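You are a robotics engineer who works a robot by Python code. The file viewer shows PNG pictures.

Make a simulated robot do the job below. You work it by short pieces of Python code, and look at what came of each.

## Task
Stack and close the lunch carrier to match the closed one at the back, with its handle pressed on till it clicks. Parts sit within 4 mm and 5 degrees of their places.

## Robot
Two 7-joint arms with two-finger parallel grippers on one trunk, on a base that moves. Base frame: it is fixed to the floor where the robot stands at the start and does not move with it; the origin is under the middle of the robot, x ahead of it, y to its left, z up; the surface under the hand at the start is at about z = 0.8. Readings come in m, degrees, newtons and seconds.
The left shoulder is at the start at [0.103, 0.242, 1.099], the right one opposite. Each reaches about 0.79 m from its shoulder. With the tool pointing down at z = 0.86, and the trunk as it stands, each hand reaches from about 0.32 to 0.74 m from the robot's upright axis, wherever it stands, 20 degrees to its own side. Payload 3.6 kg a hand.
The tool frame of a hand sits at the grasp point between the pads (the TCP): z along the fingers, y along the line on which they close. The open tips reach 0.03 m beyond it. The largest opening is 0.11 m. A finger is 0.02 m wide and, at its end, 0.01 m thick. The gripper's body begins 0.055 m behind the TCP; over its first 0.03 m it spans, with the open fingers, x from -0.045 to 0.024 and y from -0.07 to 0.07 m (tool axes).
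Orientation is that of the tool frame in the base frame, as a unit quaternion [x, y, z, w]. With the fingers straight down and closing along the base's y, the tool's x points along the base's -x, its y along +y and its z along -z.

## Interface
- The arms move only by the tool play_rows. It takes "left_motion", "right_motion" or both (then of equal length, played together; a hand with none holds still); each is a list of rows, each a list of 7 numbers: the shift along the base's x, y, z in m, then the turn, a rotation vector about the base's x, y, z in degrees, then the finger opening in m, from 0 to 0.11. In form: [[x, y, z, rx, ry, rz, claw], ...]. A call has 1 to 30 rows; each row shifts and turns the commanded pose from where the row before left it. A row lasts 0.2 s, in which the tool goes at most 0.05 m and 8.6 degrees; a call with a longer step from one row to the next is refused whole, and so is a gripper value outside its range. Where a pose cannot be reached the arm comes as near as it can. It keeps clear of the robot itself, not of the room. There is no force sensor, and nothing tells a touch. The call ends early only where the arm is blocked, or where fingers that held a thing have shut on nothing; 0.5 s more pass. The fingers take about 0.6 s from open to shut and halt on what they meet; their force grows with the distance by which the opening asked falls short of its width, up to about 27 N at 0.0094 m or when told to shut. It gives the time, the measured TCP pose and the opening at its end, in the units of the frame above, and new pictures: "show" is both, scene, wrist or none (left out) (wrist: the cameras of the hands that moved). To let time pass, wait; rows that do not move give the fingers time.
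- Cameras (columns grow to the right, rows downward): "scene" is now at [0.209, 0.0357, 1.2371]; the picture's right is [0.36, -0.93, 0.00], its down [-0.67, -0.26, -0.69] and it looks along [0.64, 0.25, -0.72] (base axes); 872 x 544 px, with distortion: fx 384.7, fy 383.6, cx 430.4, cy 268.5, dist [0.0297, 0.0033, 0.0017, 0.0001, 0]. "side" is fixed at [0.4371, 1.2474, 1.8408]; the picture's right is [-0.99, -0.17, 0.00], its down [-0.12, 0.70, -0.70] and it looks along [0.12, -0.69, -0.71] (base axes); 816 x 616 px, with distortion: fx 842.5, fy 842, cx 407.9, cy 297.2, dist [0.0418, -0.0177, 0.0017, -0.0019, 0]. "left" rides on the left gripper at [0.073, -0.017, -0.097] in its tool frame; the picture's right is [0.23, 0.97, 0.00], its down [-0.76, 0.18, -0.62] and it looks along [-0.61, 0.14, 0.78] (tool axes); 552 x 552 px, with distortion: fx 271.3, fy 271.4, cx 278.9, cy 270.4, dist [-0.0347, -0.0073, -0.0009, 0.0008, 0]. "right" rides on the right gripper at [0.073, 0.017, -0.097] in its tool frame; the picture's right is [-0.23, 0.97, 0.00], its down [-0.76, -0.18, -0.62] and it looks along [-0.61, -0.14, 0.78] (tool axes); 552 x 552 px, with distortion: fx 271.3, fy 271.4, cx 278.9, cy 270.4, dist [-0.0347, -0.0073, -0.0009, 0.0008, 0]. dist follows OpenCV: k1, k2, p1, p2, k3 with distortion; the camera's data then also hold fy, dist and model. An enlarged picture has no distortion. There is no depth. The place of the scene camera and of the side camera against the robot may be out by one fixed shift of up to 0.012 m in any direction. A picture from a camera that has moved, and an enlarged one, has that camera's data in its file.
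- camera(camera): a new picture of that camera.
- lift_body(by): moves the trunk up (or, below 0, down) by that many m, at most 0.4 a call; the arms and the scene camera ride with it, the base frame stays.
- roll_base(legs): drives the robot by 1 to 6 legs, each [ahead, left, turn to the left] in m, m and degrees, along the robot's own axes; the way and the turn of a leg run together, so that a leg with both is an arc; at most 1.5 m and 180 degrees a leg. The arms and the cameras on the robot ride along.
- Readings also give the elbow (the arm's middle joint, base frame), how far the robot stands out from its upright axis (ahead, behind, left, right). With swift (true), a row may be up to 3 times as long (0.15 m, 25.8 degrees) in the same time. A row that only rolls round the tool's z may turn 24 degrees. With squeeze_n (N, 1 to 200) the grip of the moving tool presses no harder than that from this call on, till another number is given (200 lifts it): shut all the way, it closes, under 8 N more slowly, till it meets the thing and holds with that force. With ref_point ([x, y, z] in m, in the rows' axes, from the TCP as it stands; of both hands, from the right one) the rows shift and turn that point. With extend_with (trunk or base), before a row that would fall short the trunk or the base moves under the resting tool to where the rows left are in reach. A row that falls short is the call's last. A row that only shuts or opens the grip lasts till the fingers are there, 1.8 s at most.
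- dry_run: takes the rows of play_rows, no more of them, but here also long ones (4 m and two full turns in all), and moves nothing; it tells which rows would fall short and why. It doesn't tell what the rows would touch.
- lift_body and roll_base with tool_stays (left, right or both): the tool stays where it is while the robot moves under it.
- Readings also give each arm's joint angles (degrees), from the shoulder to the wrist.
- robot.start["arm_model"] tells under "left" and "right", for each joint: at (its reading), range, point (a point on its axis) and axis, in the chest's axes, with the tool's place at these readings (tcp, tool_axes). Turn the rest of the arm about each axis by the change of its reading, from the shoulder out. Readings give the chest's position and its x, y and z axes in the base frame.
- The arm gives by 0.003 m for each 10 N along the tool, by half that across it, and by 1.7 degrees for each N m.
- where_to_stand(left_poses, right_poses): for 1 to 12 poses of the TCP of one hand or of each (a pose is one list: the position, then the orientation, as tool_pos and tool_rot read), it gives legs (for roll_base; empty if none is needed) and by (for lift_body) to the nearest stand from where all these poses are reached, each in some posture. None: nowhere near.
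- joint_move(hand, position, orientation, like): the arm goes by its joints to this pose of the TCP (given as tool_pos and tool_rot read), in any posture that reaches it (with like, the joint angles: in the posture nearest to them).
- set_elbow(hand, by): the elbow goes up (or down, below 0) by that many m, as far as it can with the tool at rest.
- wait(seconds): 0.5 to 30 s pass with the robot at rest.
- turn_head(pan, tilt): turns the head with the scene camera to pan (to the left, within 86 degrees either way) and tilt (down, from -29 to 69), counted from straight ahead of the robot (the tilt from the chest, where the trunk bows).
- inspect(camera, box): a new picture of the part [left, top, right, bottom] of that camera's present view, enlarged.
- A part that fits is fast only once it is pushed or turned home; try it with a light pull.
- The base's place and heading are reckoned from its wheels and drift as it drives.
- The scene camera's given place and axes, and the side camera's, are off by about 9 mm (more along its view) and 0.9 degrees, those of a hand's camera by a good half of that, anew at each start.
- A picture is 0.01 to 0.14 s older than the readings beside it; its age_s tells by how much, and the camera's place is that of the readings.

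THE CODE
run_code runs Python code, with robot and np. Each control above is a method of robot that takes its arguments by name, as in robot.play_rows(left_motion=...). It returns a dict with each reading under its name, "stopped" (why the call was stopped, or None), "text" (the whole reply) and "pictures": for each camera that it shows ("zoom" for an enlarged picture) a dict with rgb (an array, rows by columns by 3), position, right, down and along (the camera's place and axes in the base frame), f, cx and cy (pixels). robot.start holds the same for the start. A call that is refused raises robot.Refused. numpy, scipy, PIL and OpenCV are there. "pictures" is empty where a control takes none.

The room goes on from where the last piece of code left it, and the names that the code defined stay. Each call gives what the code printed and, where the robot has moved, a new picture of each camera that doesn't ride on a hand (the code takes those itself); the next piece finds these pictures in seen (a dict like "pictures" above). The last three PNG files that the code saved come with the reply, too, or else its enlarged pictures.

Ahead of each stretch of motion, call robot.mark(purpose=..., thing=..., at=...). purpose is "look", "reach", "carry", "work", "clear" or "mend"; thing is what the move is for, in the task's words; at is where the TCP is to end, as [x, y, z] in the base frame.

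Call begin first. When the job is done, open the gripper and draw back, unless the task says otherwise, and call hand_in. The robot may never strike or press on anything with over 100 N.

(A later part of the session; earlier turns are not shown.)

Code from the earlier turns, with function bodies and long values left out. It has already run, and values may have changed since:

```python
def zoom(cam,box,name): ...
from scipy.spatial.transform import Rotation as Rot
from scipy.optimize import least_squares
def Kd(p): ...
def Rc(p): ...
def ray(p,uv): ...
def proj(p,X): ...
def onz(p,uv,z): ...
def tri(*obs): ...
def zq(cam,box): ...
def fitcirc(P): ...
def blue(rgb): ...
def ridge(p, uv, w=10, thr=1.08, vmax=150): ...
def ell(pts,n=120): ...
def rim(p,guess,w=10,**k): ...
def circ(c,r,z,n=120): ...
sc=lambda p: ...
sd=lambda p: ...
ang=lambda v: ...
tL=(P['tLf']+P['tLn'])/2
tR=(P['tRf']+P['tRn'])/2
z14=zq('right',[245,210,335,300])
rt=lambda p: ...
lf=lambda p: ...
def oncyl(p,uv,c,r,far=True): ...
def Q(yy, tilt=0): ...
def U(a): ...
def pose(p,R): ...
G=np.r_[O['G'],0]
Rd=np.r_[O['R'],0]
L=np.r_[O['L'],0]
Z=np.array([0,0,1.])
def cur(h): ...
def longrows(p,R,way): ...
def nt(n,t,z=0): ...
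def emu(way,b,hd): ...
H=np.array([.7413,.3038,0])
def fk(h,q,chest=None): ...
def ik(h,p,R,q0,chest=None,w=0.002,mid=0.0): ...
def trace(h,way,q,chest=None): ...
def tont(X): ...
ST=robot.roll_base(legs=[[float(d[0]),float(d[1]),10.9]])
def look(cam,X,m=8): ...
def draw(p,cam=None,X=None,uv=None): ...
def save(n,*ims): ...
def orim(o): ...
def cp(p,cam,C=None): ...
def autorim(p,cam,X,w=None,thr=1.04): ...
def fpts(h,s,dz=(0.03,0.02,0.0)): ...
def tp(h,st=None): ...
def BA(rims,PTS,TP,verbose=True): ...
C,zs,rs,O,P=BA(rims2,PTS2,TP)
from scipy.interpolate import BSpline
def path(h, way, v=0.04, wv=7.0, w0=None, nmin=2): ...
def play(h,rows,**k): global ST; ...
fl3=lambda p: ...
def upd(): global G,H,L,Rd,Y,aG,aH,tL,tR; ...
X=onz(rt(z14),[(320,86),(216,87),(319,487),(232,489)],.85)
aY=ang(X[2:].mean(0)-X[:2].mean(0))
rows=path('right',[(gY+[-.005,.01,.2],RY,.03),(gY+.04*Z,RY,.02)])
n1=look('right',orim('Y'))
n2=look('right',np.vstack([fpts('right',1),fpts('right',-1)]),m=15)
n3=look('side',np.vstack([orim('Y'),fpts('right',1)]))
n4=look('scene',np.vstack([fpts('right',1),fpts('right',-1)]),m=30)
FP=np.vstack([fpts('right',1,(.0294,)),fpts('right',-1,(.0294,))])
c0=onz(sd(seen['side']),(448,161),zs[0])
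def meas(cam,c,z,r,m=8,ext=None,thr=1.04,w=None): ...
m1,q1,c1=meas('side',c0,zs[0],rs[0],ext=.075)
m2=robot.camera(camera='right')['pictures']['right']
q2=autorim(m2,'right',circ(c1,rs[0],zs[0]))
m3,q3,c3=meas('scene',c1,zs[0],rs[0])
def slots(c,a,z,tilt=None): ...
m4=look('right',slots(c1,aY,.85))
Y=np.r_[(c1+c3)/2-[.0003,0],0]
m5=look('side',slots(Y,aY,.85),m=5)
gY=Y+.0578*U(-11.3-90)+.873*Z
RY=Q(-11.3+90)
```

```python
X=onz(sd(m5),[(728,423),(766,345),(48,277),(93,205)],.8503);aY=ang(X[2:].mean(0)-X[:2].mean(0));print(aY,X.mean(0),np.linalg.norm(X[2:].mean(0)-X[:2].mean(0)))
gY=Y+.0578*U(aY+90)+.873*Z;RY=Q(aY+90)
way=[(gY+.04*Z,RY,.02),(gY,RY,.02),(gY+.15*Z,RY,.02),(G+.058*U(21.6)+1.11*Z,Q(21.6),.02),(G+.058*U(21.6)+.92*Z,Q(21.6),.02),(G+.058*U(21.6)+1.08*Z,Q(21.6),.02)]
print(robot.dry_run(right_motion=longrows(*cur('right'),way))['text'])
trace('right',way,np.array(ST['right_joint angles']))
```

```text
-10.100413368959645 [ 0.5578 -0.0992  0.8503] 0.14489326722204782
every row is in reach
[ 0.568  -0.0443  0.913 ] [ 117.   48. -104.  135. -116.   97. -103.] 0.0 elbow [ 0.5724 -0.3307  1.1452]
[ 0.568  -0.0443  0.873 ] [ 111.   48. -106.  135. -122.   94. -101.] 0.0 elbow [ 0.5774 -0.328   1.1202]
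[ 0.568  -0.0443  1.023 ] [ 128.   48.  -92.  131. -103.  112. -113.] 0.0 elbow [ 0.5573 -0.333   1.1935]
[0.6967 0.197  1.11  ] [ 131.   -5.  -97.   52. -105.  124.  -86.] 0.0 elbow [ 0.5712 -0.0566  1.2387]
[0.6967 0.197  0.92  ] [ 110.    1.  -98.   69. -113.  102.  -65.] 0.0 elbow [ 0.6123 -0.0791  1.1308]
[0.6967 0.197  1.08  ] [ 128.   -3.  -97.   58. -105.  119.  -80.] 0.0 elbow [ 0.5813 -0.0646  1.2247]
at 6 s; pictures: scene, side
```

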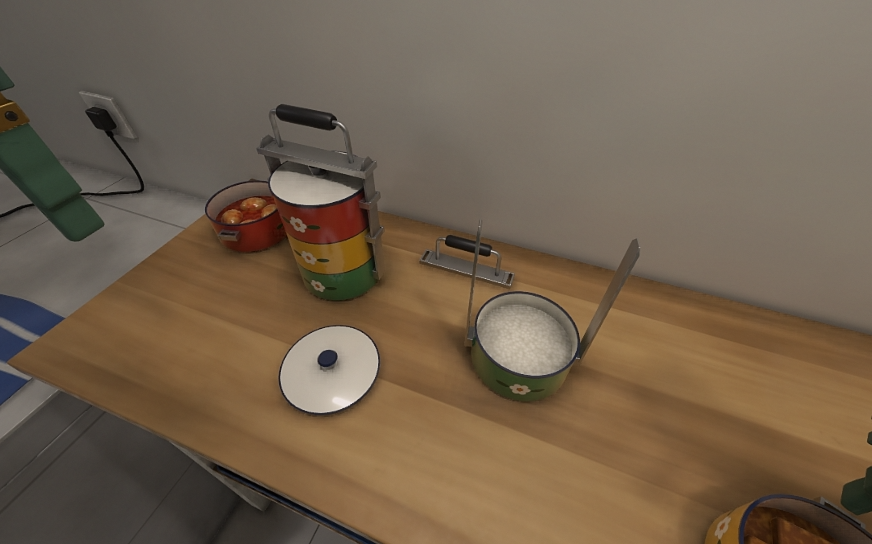

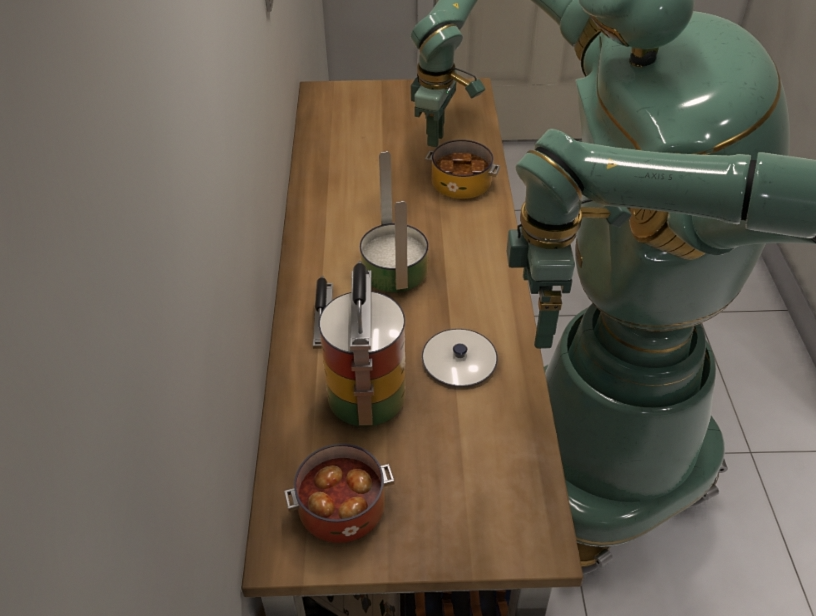

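```python
aY=-10.2;gY=Y+.0578*U(aY+90)+.873*Z;RY=Q(aY+90)
robot.mark(purpose='reach',thing='yellow pot of the lunch carrier',at=fl3(gY))
play('right',path('right',[(gY+.05*Z,RY,.018),(gY+.027*Z,RY,.018)],v=.03))
m1,q1,c1=meas('side',Y,zs[0],rs[0],ext=.075)
m2=robot.camera(camera='right')['pictures']['right'];q2=autorim(m2,'right',circ(c1,rs[0],zs[0]));print(len(q2),fitcirc(onz(rt(m2),q2,zs[0])))
save('a',draw(m1,'side',slots(c1,aY,.8495),q1),draw(m2,'right',np.vstack([slots(c1,aY,.8495),circ(c1,rs[0],zs[0],40)]),q2))
print(gY)
```

```text
rows 5 stopped None t 7.1 {'tool_pos': [0.5668, -0.044, 0.8985], 'tool_rot': [0.092, 0.996, 0.003, 0.002], 'width': 0.0174, 'joint angles': [117.7, 48.3, -107.5, 136.0, -116.5, 93.7, -100.4], 'elbow': [0.5744, -0.3296, 1.1492]}
side 75 [ 0.5581 -0.1012] 0.0585
73 (array([ 0.5582, -0.1015]), np.float64(0.05804566283654614))
[ 0.5681 -0.0444  0.873 ]
at 7 s; pictures: scene, side, a.png
```

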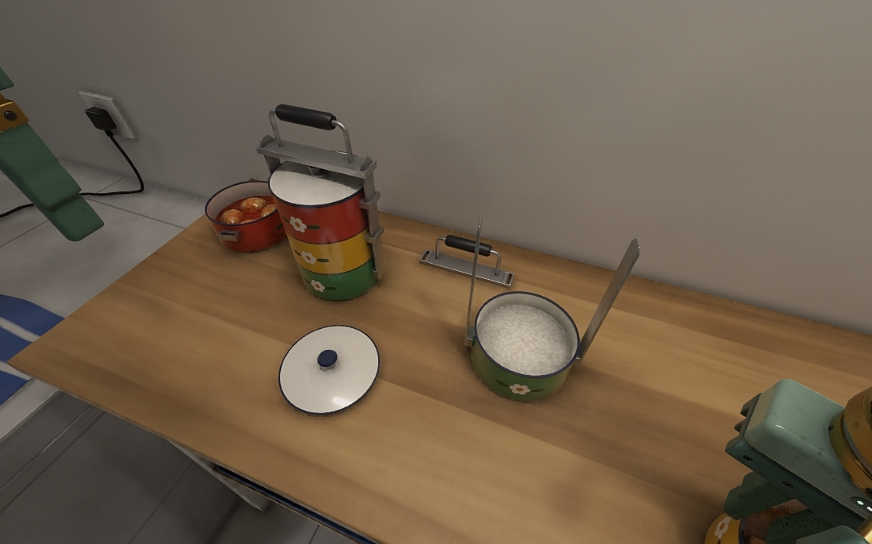

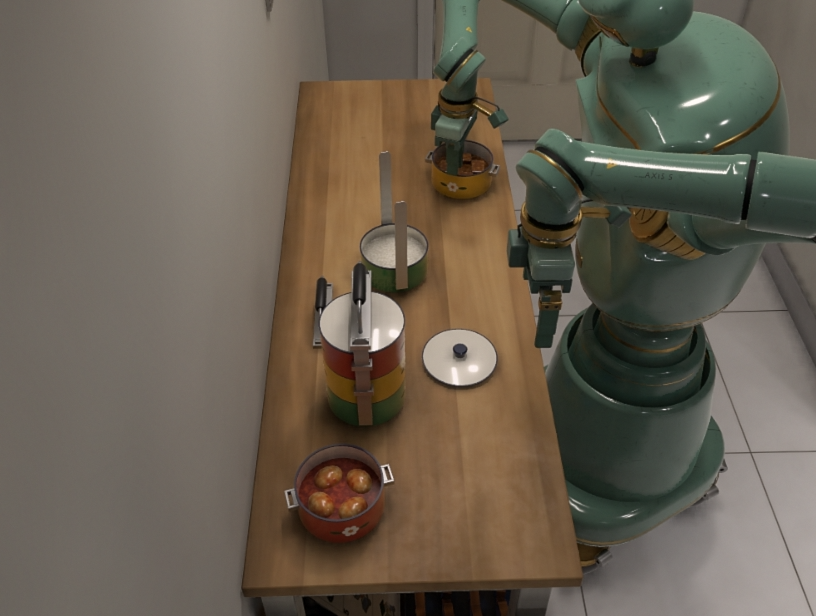

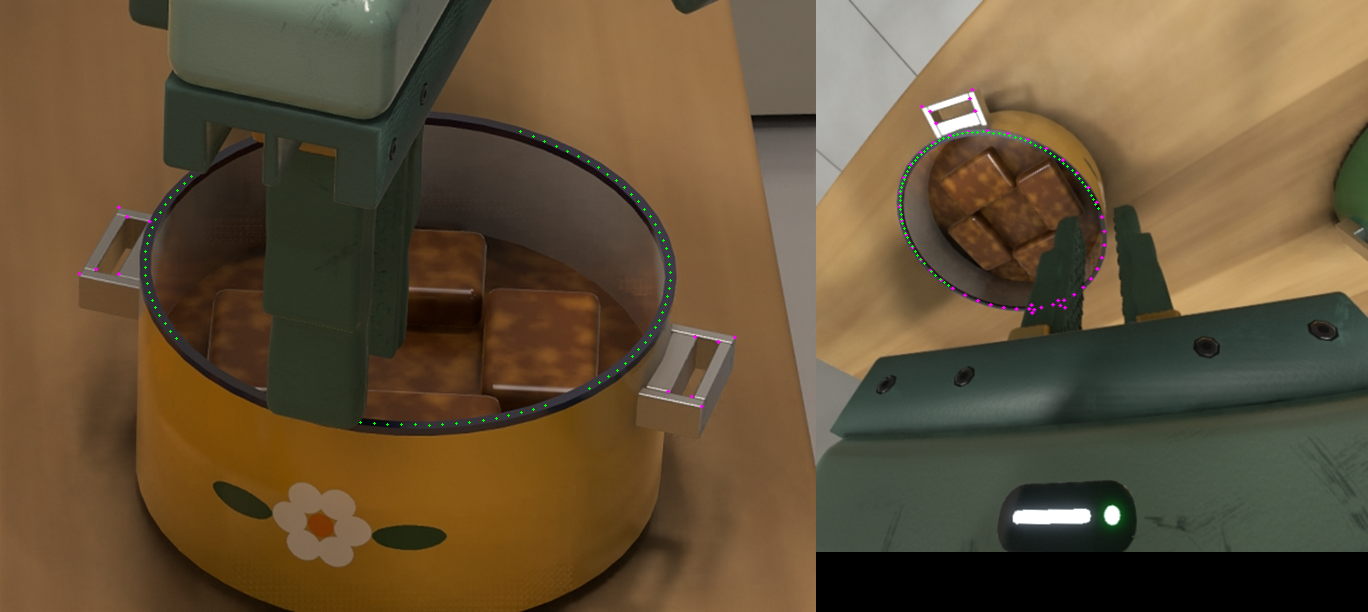

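```python
gY=np.r_[c1,0]+.0572*U(aY+90)+.873*Z
play('right',path('right',[(gY,RY,.018)],v=.025)+[[0,0,0,0,0,0,.018],[0,0,0,0,0,0,0]]);print(gY)
m1,q1,c1=meas('side',Y,zs[0],rs[0],ext=.075)
m2=look('right',np.vstack([slots(c1,aY,.8495),circ(c1,rs[0],zs[0],40)]));q2=autorim(m2,'right',circ(c1,rs[0],zs[0]));print(len(q2),fitcirc(onz(rt(m2),q2,zs[0])))
save('a',draw(m1,'side',slots(c1,aY,.8495),q1),draw(m2,'right',np.vstack([slots(c1,aY,.8495),circ(c1,rs[0],zs[0],40)]),q2))
```

```text
rows 5 stopped None t 8.5 {'tool_pos': [0.5695, -0.0465, 0.8744], 'tool_rot': [0.088, 0.996, -0.003, 0.001], 'width': 0.0041, 'joint angles': [114.5, 47.6, -109.9, 135.0, -120.2, 91.6, -99.7], 'elbow': [0.5755, -0.3271, 1.1373]}
[ 0.5682 -0.0449  0.873 ]
side 65 [ 0.5583 -0.1035] 0.0585
92 (array([ 0.5588, -0.1048]), np.float64(0.05815719819727331))
at 9 s; pictures: scene, side, a.png
```

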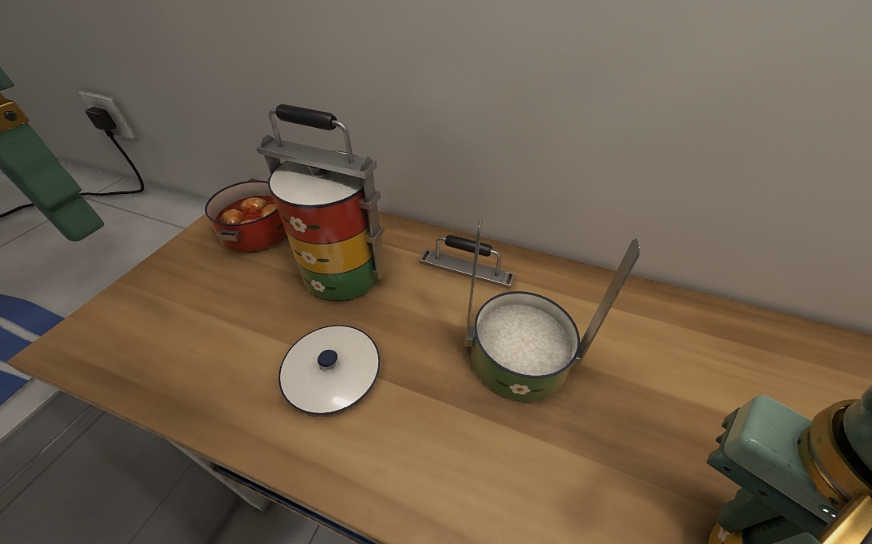

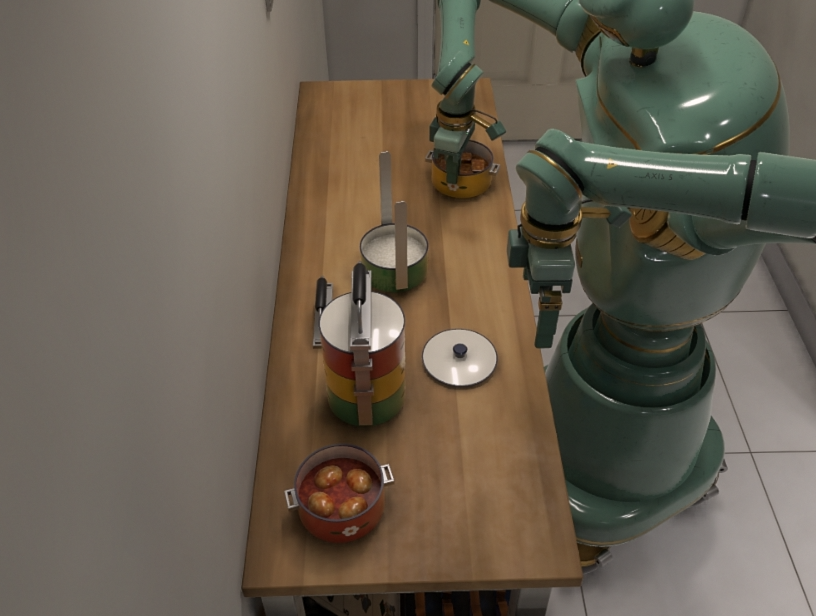

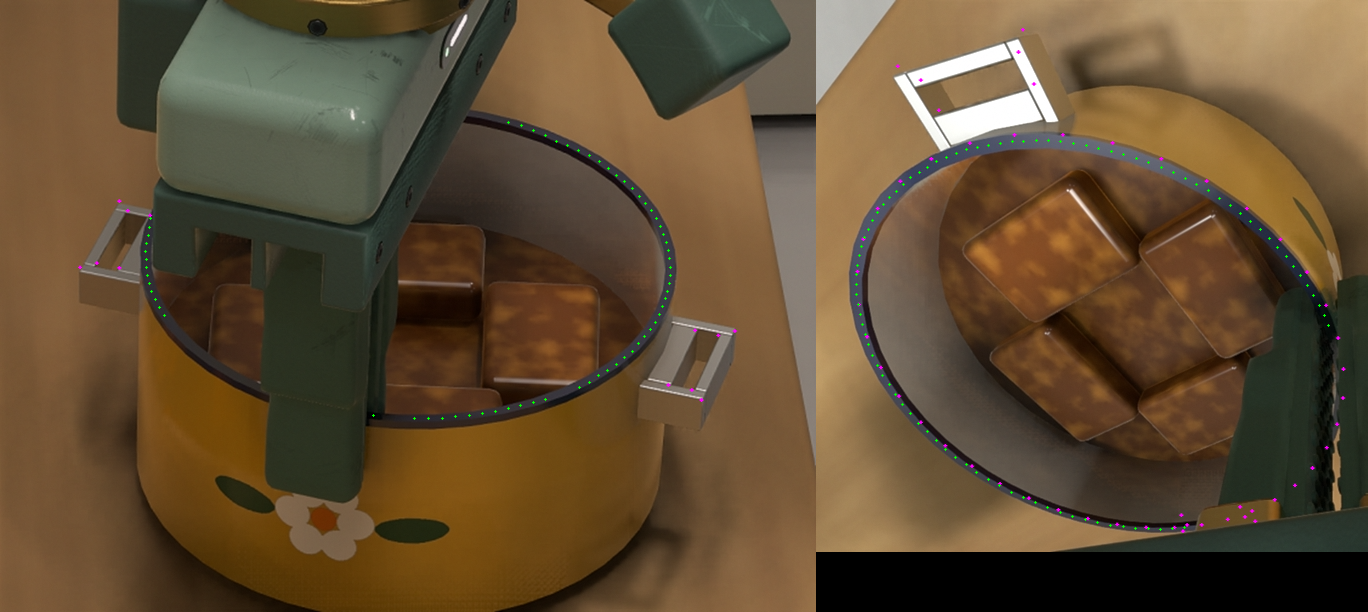

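```python
robot.mark(purpose='carry',thing='yellow pot of the lunch carrier',at=fl3(G+.0585*U(aG-90)+.928*Z))
p,R=cur('right');play('right',path('right',[(p+[.003,0,.05],R,0)],v=.025,w0=0))
def fit3d(obs,c,r,n0=(0,0),free_r=False):
    # obs: list of (corrected picture, rim pixels); returns centre, tilt rotvec(deg)
    rr=[ray(p,q) for p,q in obs]
    def f(x):
        n=Rot.from_rotvec([x[3],x[4],0]).apply(Z);out=[]
        for o,v in rr:
            X=o+v*(((x[:3]-o)@n)/(v@n))[:,None];out.append(np.linalg.norm(X-x[:3],axis=1)-r)
        return np.concatenate(out)*1e3
    s=least_squares(f,np.r_[c,np.radians(n0)],x_scale=[.001]*3+[.02]*2,loss='soft_l1',f_scale=.3)
    return s.x[:3],np.degrees(s.x[3:]),float(np.sqrt((s.fun**2).mean()))
cY=np.r_[c1,zs[0]]+cur('right')[0]-p
def rimobs(cams,c,r,Rt=None,ext=.075):
    obs=[];ims=[];Rt=Rt or Rot.identity()
    for cam in cams:
        X=c+Rt.apply(circ((0,0),r,0));pz=look(cam,np.vstack([X,c+Rt.apply(circ((0,0),ext,-.012))]),m=3)
        try:q=autorim(pz,cam,X,w=None)
        except Exception as e: print('no rim',cam);ims.append((pz,cam,None));continue
        obs.append((cp(pz,cam),q));ims.append((pz,cam,q))
    return obs,ims
obs,ims=rimobs(['side','right'],cY,rs[0]);print(cY,fit3d(obs,cY,rs[0]),[fit3d([o],cY,rs[0]) for o in obs])
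save('a',*[draw(a,uv=q) for a,_,q in ims])
```

```text
rows 4 stopped None t 9.7 {'tool_pos': [0.5728, -0.0459, 0.9237], 'tool_rot': [0.087, 0.996, 0.0, 0.001], 'width': 0.0041, 'joint angles': [120.8, 48.8, -105.4, 134.8, -112.7, 96.4, -104.2], 'elbow': [0.5678, -0.3337, 1.1591]}
[ 0.5616 -0.1029  0.9095] (array([ 0.5627, -0.1042,  0.9095]), array([ 0.6505, -0.3142]), 0.3029586305095687) [(array([ 0.5621, -0.1003,  0.9124]), array([ 0.6262, -0.5253]), 0.1476002549975313), (array([ 0.5631, -0.1038,  0.9098]), array([0.7605, 0.0352]), 0.08927789508654155)]
at 10 s; pictures: scene, side, a.png
```

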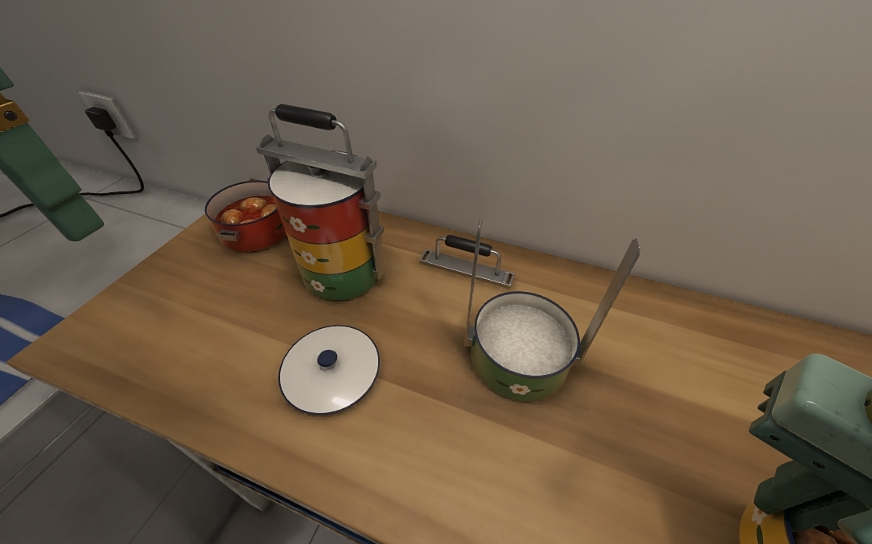

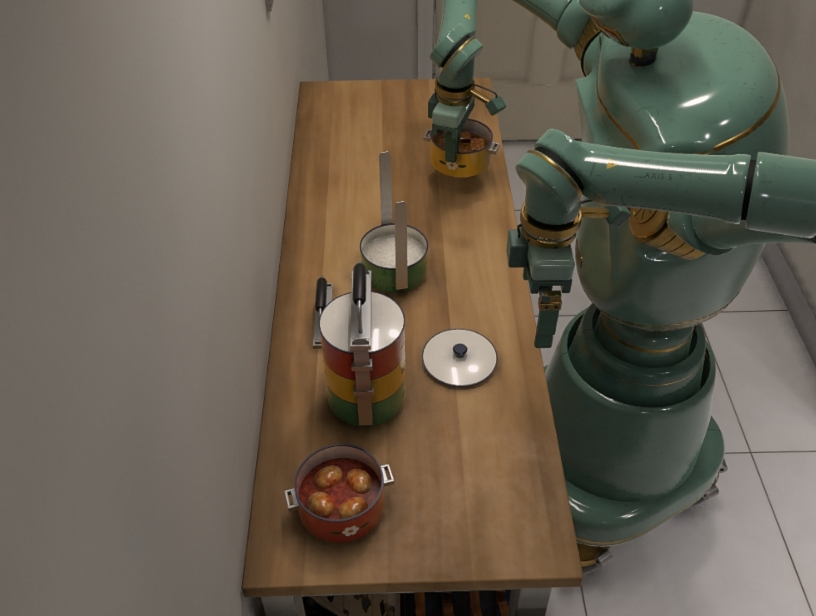

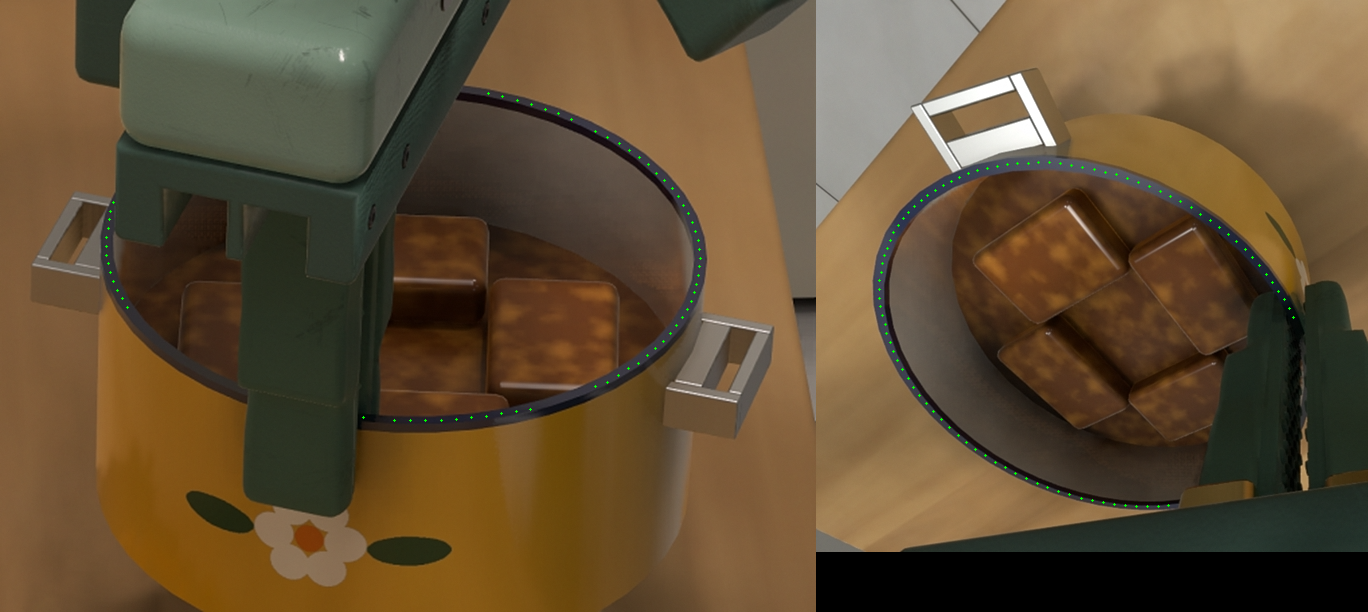

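```python
c,tl,_=fit3d(obs,cY,rs[0]);X=onz(obs[0][0],[(738,403),(774,326),(30,265),(75,193)],c[2]-.0107);a=ang(X[2:].mean(0)-X[:2].mean(0));print(a,X.mean(0))
def hold(h,c,tl,a):
    p,R=cur(h);Ro=Rot.from_rotvec([*tl,0],degrees=True)*Rot.from_euler('z',a,degrees=True)
    return R.inv().apply(c-p),R.inv()*Ro
def tool_for(Hd,c,a):
    R=Rot.from_euler('z',a,degrees=True)*Hd[1].inv();return np.array(c)-R.apply(Hd[0]),R
def held(h,Hd):
    p,R=cur(h);return p+R.apply(Hd[0]),R*Hd[1]
HY=hold('right',c,tl,a);print(HY[0])
pe,Re=tool_for(HY,G+1.083*Z,aG-180);p,R=cur('right')
rows=path('right',[(np.array([.59,-.04,1.115]),Q(72),0),(np.r_[pe[:2],1.115],Re,0),(pe,Re,0)],v=.03,wv=6,w0=0)
print(len(rows),robot.dry_run(right_motion=rows)['text'])
play('right',rows);print(pe)
c,Ro=held('right',HY);obs,ims=rimobs(['side','right','scene'],c,rs[0]);print(c,fit3d(obs,c,rs[0]),[fit3d([o],c,rs[0]) for o in obs])
def slotsR(c,Ro,dz=-.0107): return c+Ro.apply(slots(np.zeros(2),0,dz))
TIPS=np.array([P[k] for k in('tLf','tLn','tRf','tRn')])
d=[draw(a,cam,np.vstack([slotsR(c,Ro),TIPS]),q) for a,cam,q in ims];save('a',*d[:2]);save('b',d[2])
```

```text
-9.001179422652864 [ 0.5623 -0.1035  0.8988]
[-0.0001 -0.0591  0.0142]
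16 every row is in reach
rows 16 stopped None t 14.2 {'tool_pos': [0.6974, 0.1959, 1.0969], 'tool_rot': [0.571, 0.821, -0.005, -0.005], 'width': 0.0041, 'joint angles': [131.6, -4.2, -100.6, 54.2, -100.3, 119.9, -82.6], 'elbow': [0.5712, -0.0588, 1.2371]}
[0.6982 0.1966 1.0965]
[0.6418 0.1752 1.0835] (array([0.6421, 0.176 , 1.0825]), array([-0.3561,  0.2888]), 0.4411728789811372) [(array([0.6422, 0.1757, 1.0823]), array([-0.3471,  0.3864]), 0.17510853358868003), (array([0.6435, 0.176 , 1.0833]), array([-0.0411,  1.009 ]), 0.10754641740413765), (array([0.6422, 0.1762, 1.0826]), array([ 0.1559, -0.0956]), 0.17618903787986417)]
at 14 s; pictures: scene, side, a.png, b.png
```

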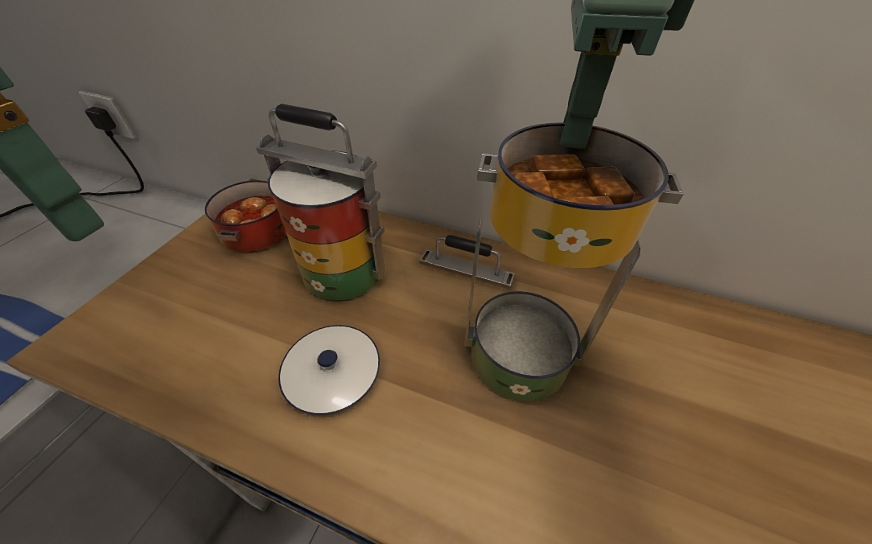

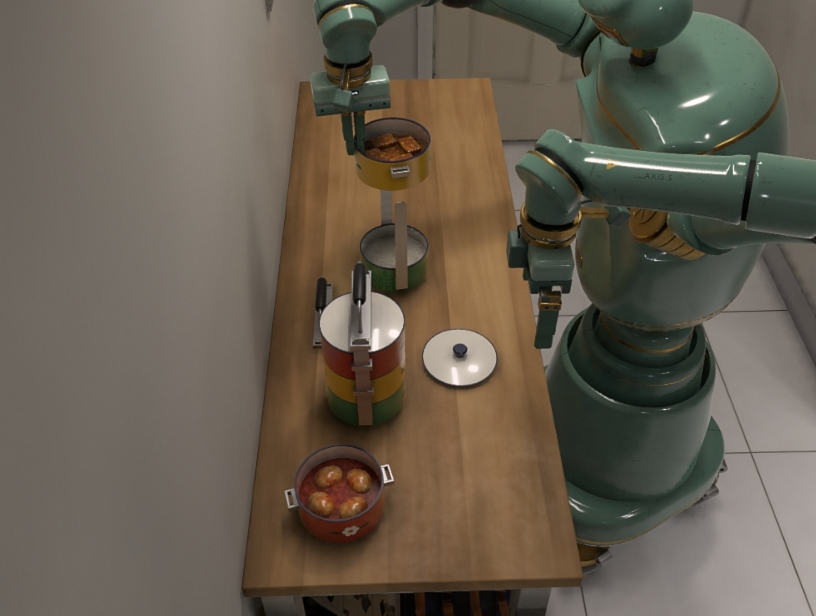

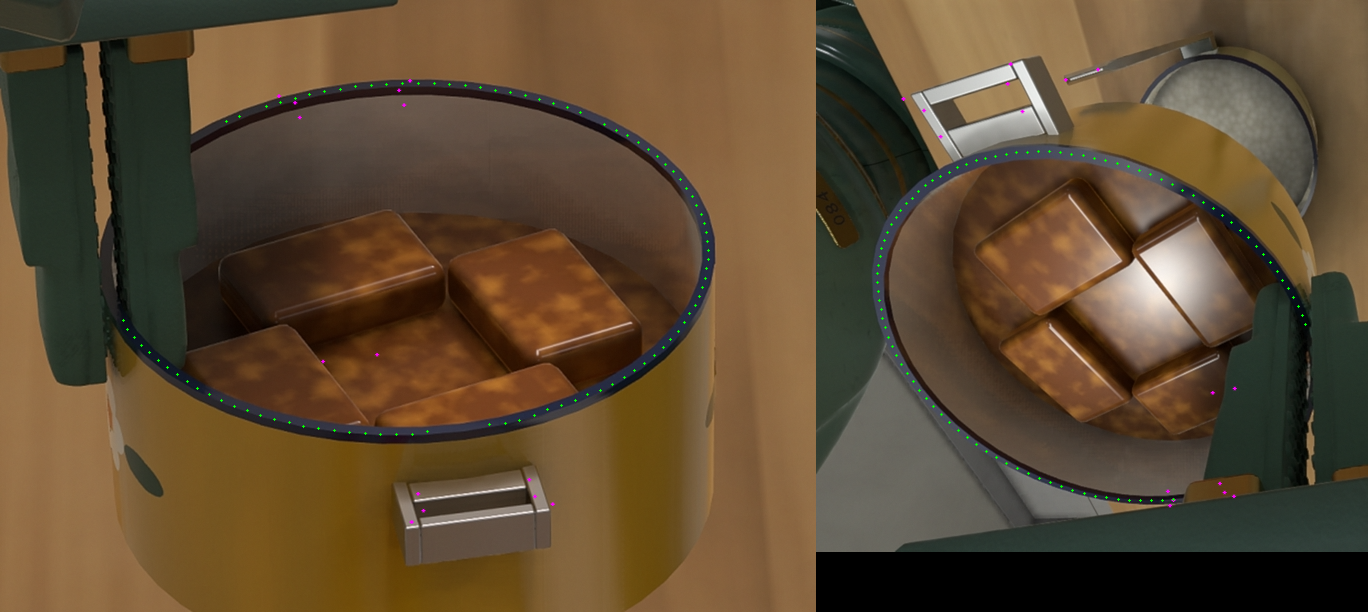

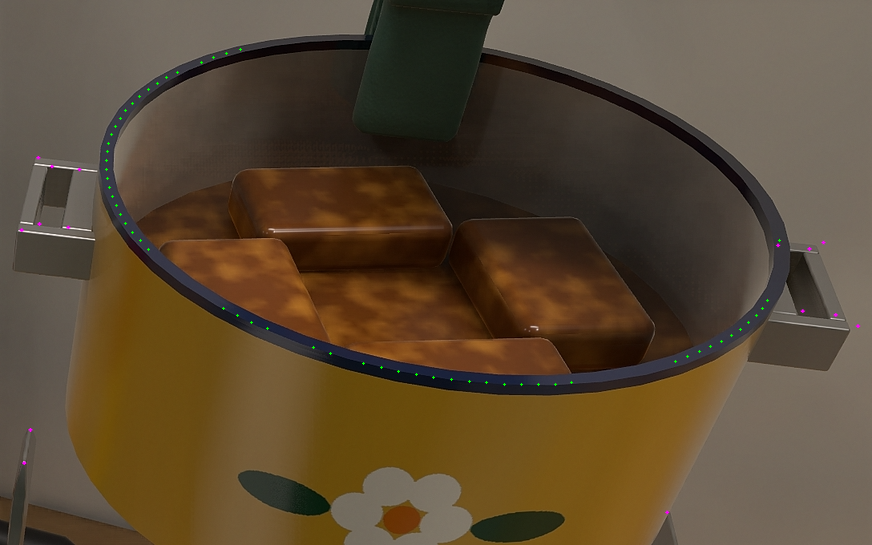

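```python
def fitpose(obs,pts,c,Ro,r=None,dzfree=True):
    rr=[ray(p,q) for p,q in obs];rp=[(ray(p,u),np.array(m,float)) for p,u,m in pts]
    def f(x):
        R=Rot.from_rotvec(x[3:6])*Ro;n=R.apply(Z);out=[x[6:8]/.002]
        for o,v in rr:
            X=o+v*(((x[:3]-o)@n)/(v@n))[:,None];out.append((np.linalg.norm(X-x[:3],axis=1)-r)/.0005/np.sqrt(len(v)/6))
        for (o,v),m in rp: out.append(np.cross(x[:3]+R.apply(m+[np.sign(m[0])*x[7],0,x[6]*dzfree])-o,v)/.0004)
        return np.concatenate(out)
    s=least_squares(f,np.r_[c,0,0,0,0,0],x_scale=.001);R=Rot.from_rotvec(s.x[3:6])*Ro
    print('centre',s.x[:3],'yaw %.2f'%ang(R.apply([1,0,0])),'up',R.apply(Z),'extra',s.x[6:],'max res',np.abs(s.fun).max().round(2))
    return s.x[:3],R
ps,pr_,pc=[cp(a,cam) for a,cam,_ in ims];dz=-.0107
pts=[(pc,(36,159),(-.0727,.0133,dz)),(pc,(17,231),(-.0727,-.0133,dz)),(pc,(818,245),(.0727,.0133,dz)),(pc,(850,329),(.0727,-.0133,dz)),(ps,(404,530),(-.0727,.0133,dz)),(ps,(551,508),(-.0727,-.0133,dz))]
c,Ro=fitpose([obs[0],obs[2]],pts,c,Ro,rs[0])
def hold2(h,c,Ro):
    p,R=cur(h);return R.inv().apply(c-p),R.inv()*Ro
HY=hold2('right',c,Ro)
pe,Re=tool_for(HY,G+1.036*Z,aG-180);play('right',path('right',[(pe,Re,0)],v=.02,w0=0));print(pe,Re.as_quat())
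c,Ro=held('right',HY);obs,ims=rimobs(['side','right','scene'],c,rs[0]);print(c,ang(Ro.apply([1,0,0])),fit3d([obs[0],obs[2]],c,rs[0]))
d=[draw(a,cam,np.vstack([slotsR(c,Ro),TIPS*[1,1,0]+(c[2]-.0107)*Z]),q) for a,cam,q in ims];save('a',*d[:2]);save('b',d[2])
```

```text
centre [0.642  0.1761 1.0826] yaw -69.05 up [0.0023 0.0018 1.    ] extra [ 0.0001 -0.0001] max res 1.59
rows 5 stopped None t 15.5 {'tool_pos': [0.6969, 0.1958, 1.0504], 'tool_rot': [0.568, 0.823, -0.008, -0.005], 'width': 0.0041, 'joint angles': [126.7, -2.0, -100.1, 60.4, -101.4, 113.8, -76.3], 'elbow': [0.5853, -0.0646, 1.2178]}
[0.6979 0.1961 1.0504] [ 0.5664  0.8241 -0.0036 -0.0046]
[0.6416 0.1755 1.0364] -68.63509862212577 (array([0.6426, 0.1753, 1.037 ]), array([-0.2859,  0.4542]), 0.19454997138421276)
at 16 s; pictures: scene, side, a.png, b.png
```

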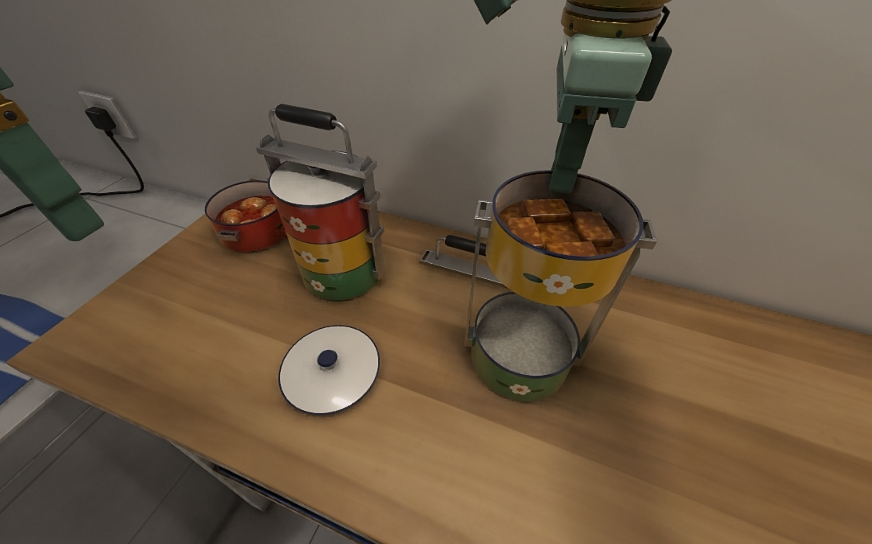

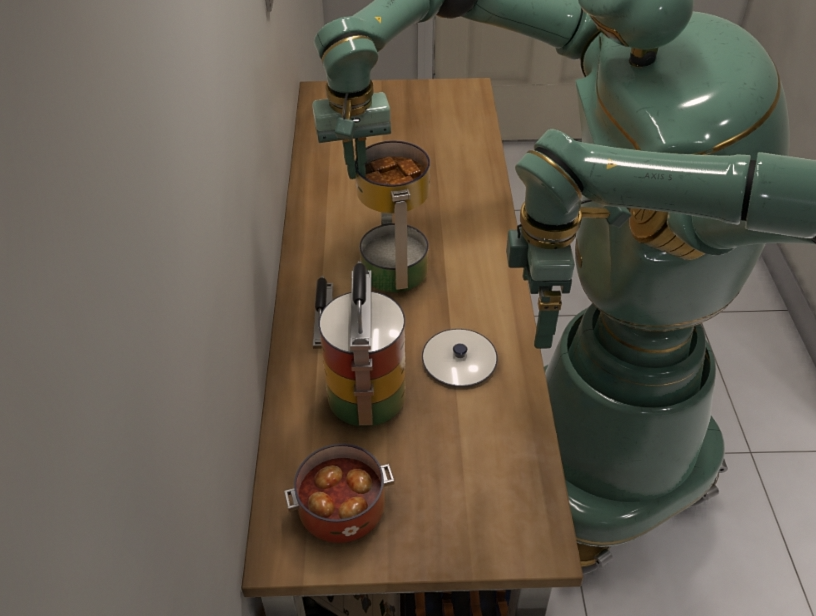

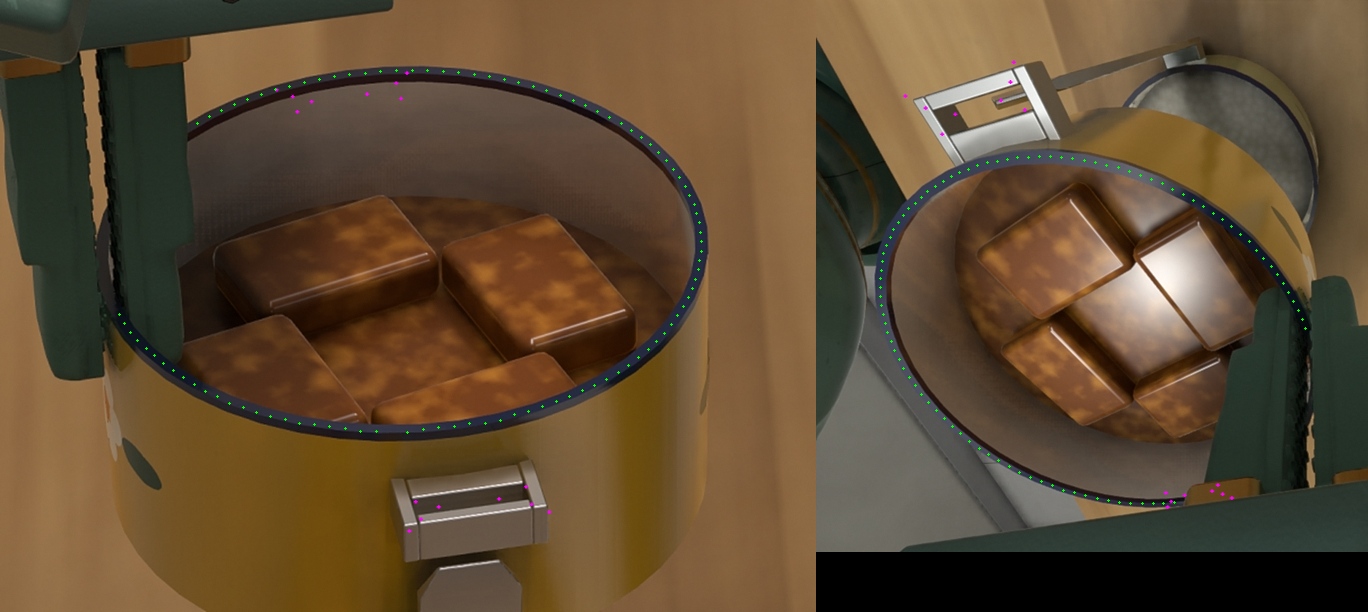

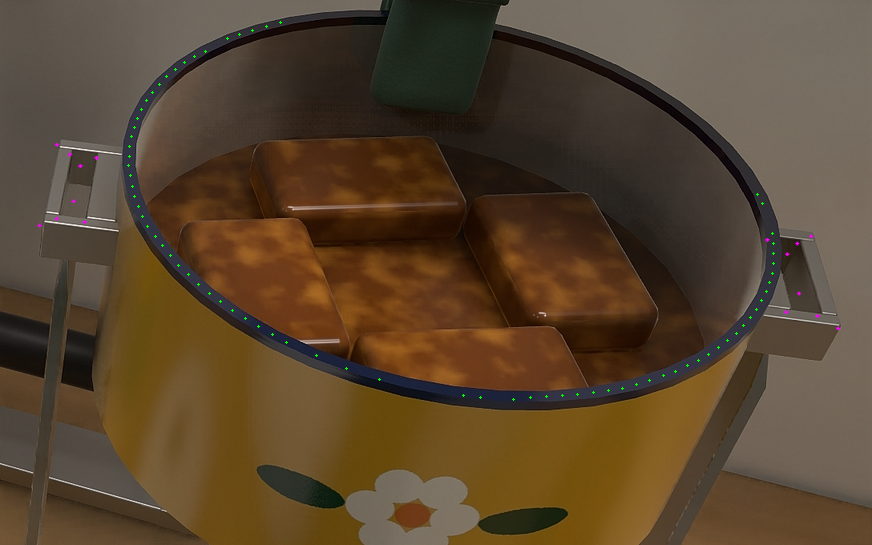

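```python
play('right',[[0,0,-d,0,0,0,0] for d in(.004,.006,.007,.008)])
def chk(h,Hd,cams=('side','scene'),r=None):
    r=r or rs[0];c,Ro=held(h,Hd);obs,ims=rimobs(cams,c,r);f=fit3d(obs,c,r);print('by hand',c,'seen',f)
    save('a',*[draw(a,cam,TIPS,q) for a,cam,q in ims]);return f
f=chk('right',HY)
```

```text
rows 4 stopped None t 16.7 {'tool_pos': [0.6979, 0.1949, 1.0247], 'tool_rot': [0.566, 0.824, -0.005, -0.007], 'width': 0.0041, 'joint angles': [124.0, -1.0, -99.9, 63.3, -102.1, 110.5, -73.3], 'elbow': [0.592, -0.0742, 1.2047]}
by hand [0.6427 0.1745 1.0106] seen (array([0.6422, 0.1756, 1.0123]), array([-0.0983,  0.5263]), 0.22757736786259264)
at 17 s; pictures: scene, side, a.png
```

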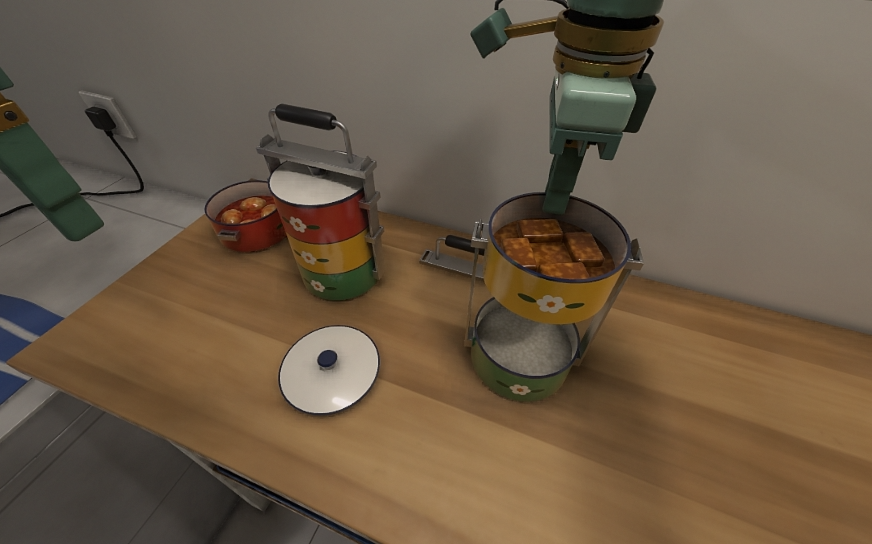

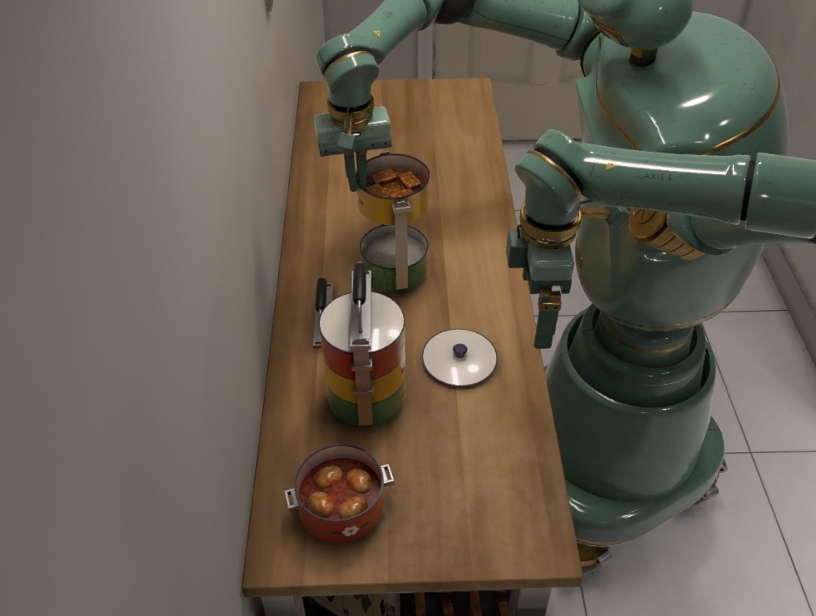

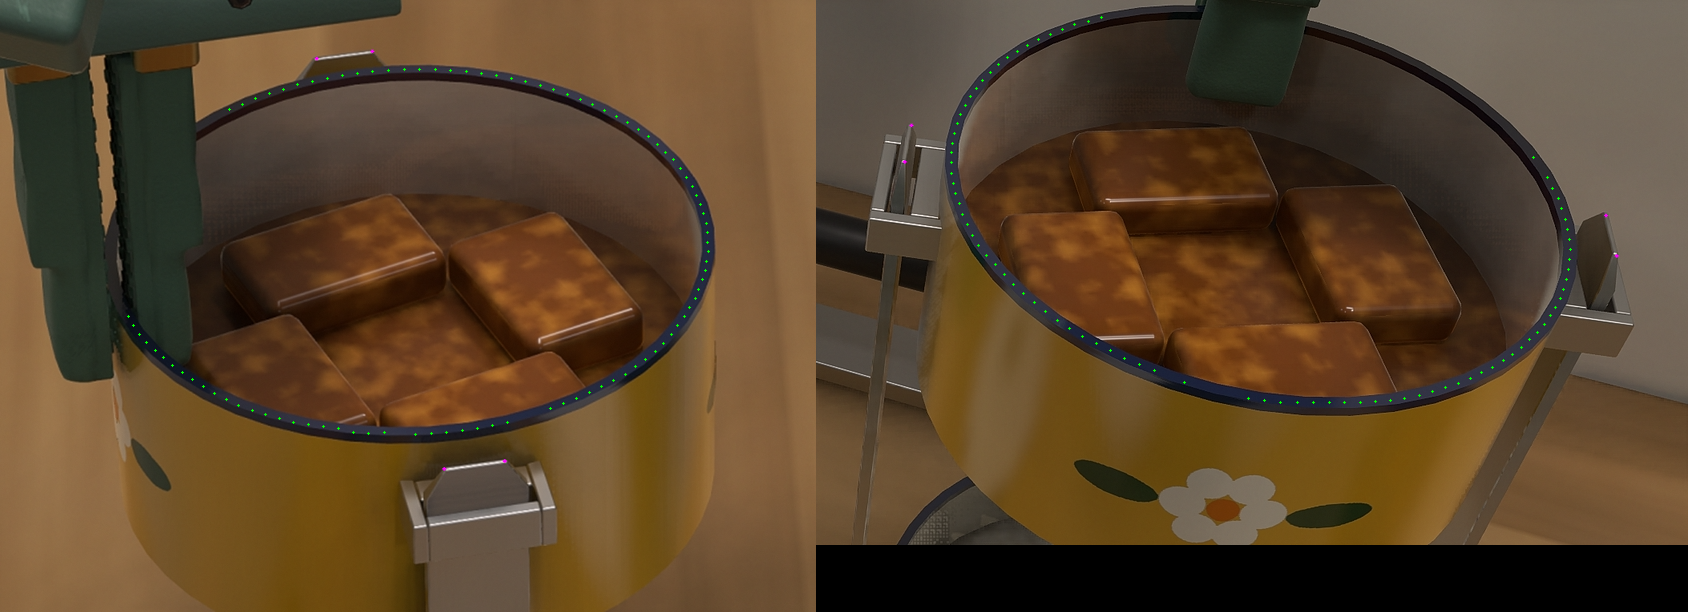

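```python
play('right',[[0,0,-d,0,0,0,0] for d in(.008,.016,.018,.018,.016,.011,.006,.004)])
f=chk('right',HY)
```

```text
rows 8 stopped None t 18.6 {'tool_pos': [0.698, 0.195, 0.9293], 'tool_rot': [0.567, 0.824, -0.005, -0.006], 'width': 0.0041, 'joint angles': [113.8, 0.4, -102.1, 68.4, -105.8, 100.0, -64.9], 'elbow': [0.607, -0.0769, 1.1481]}
by hand [0.6428 0.1747 0.9151] seen (array([0.6427, 0.1751, 0.9161]), array([0.0535, 0.5272]), 0.12352077772530183)
at 19 s; pictures: scene, side, a.png
```

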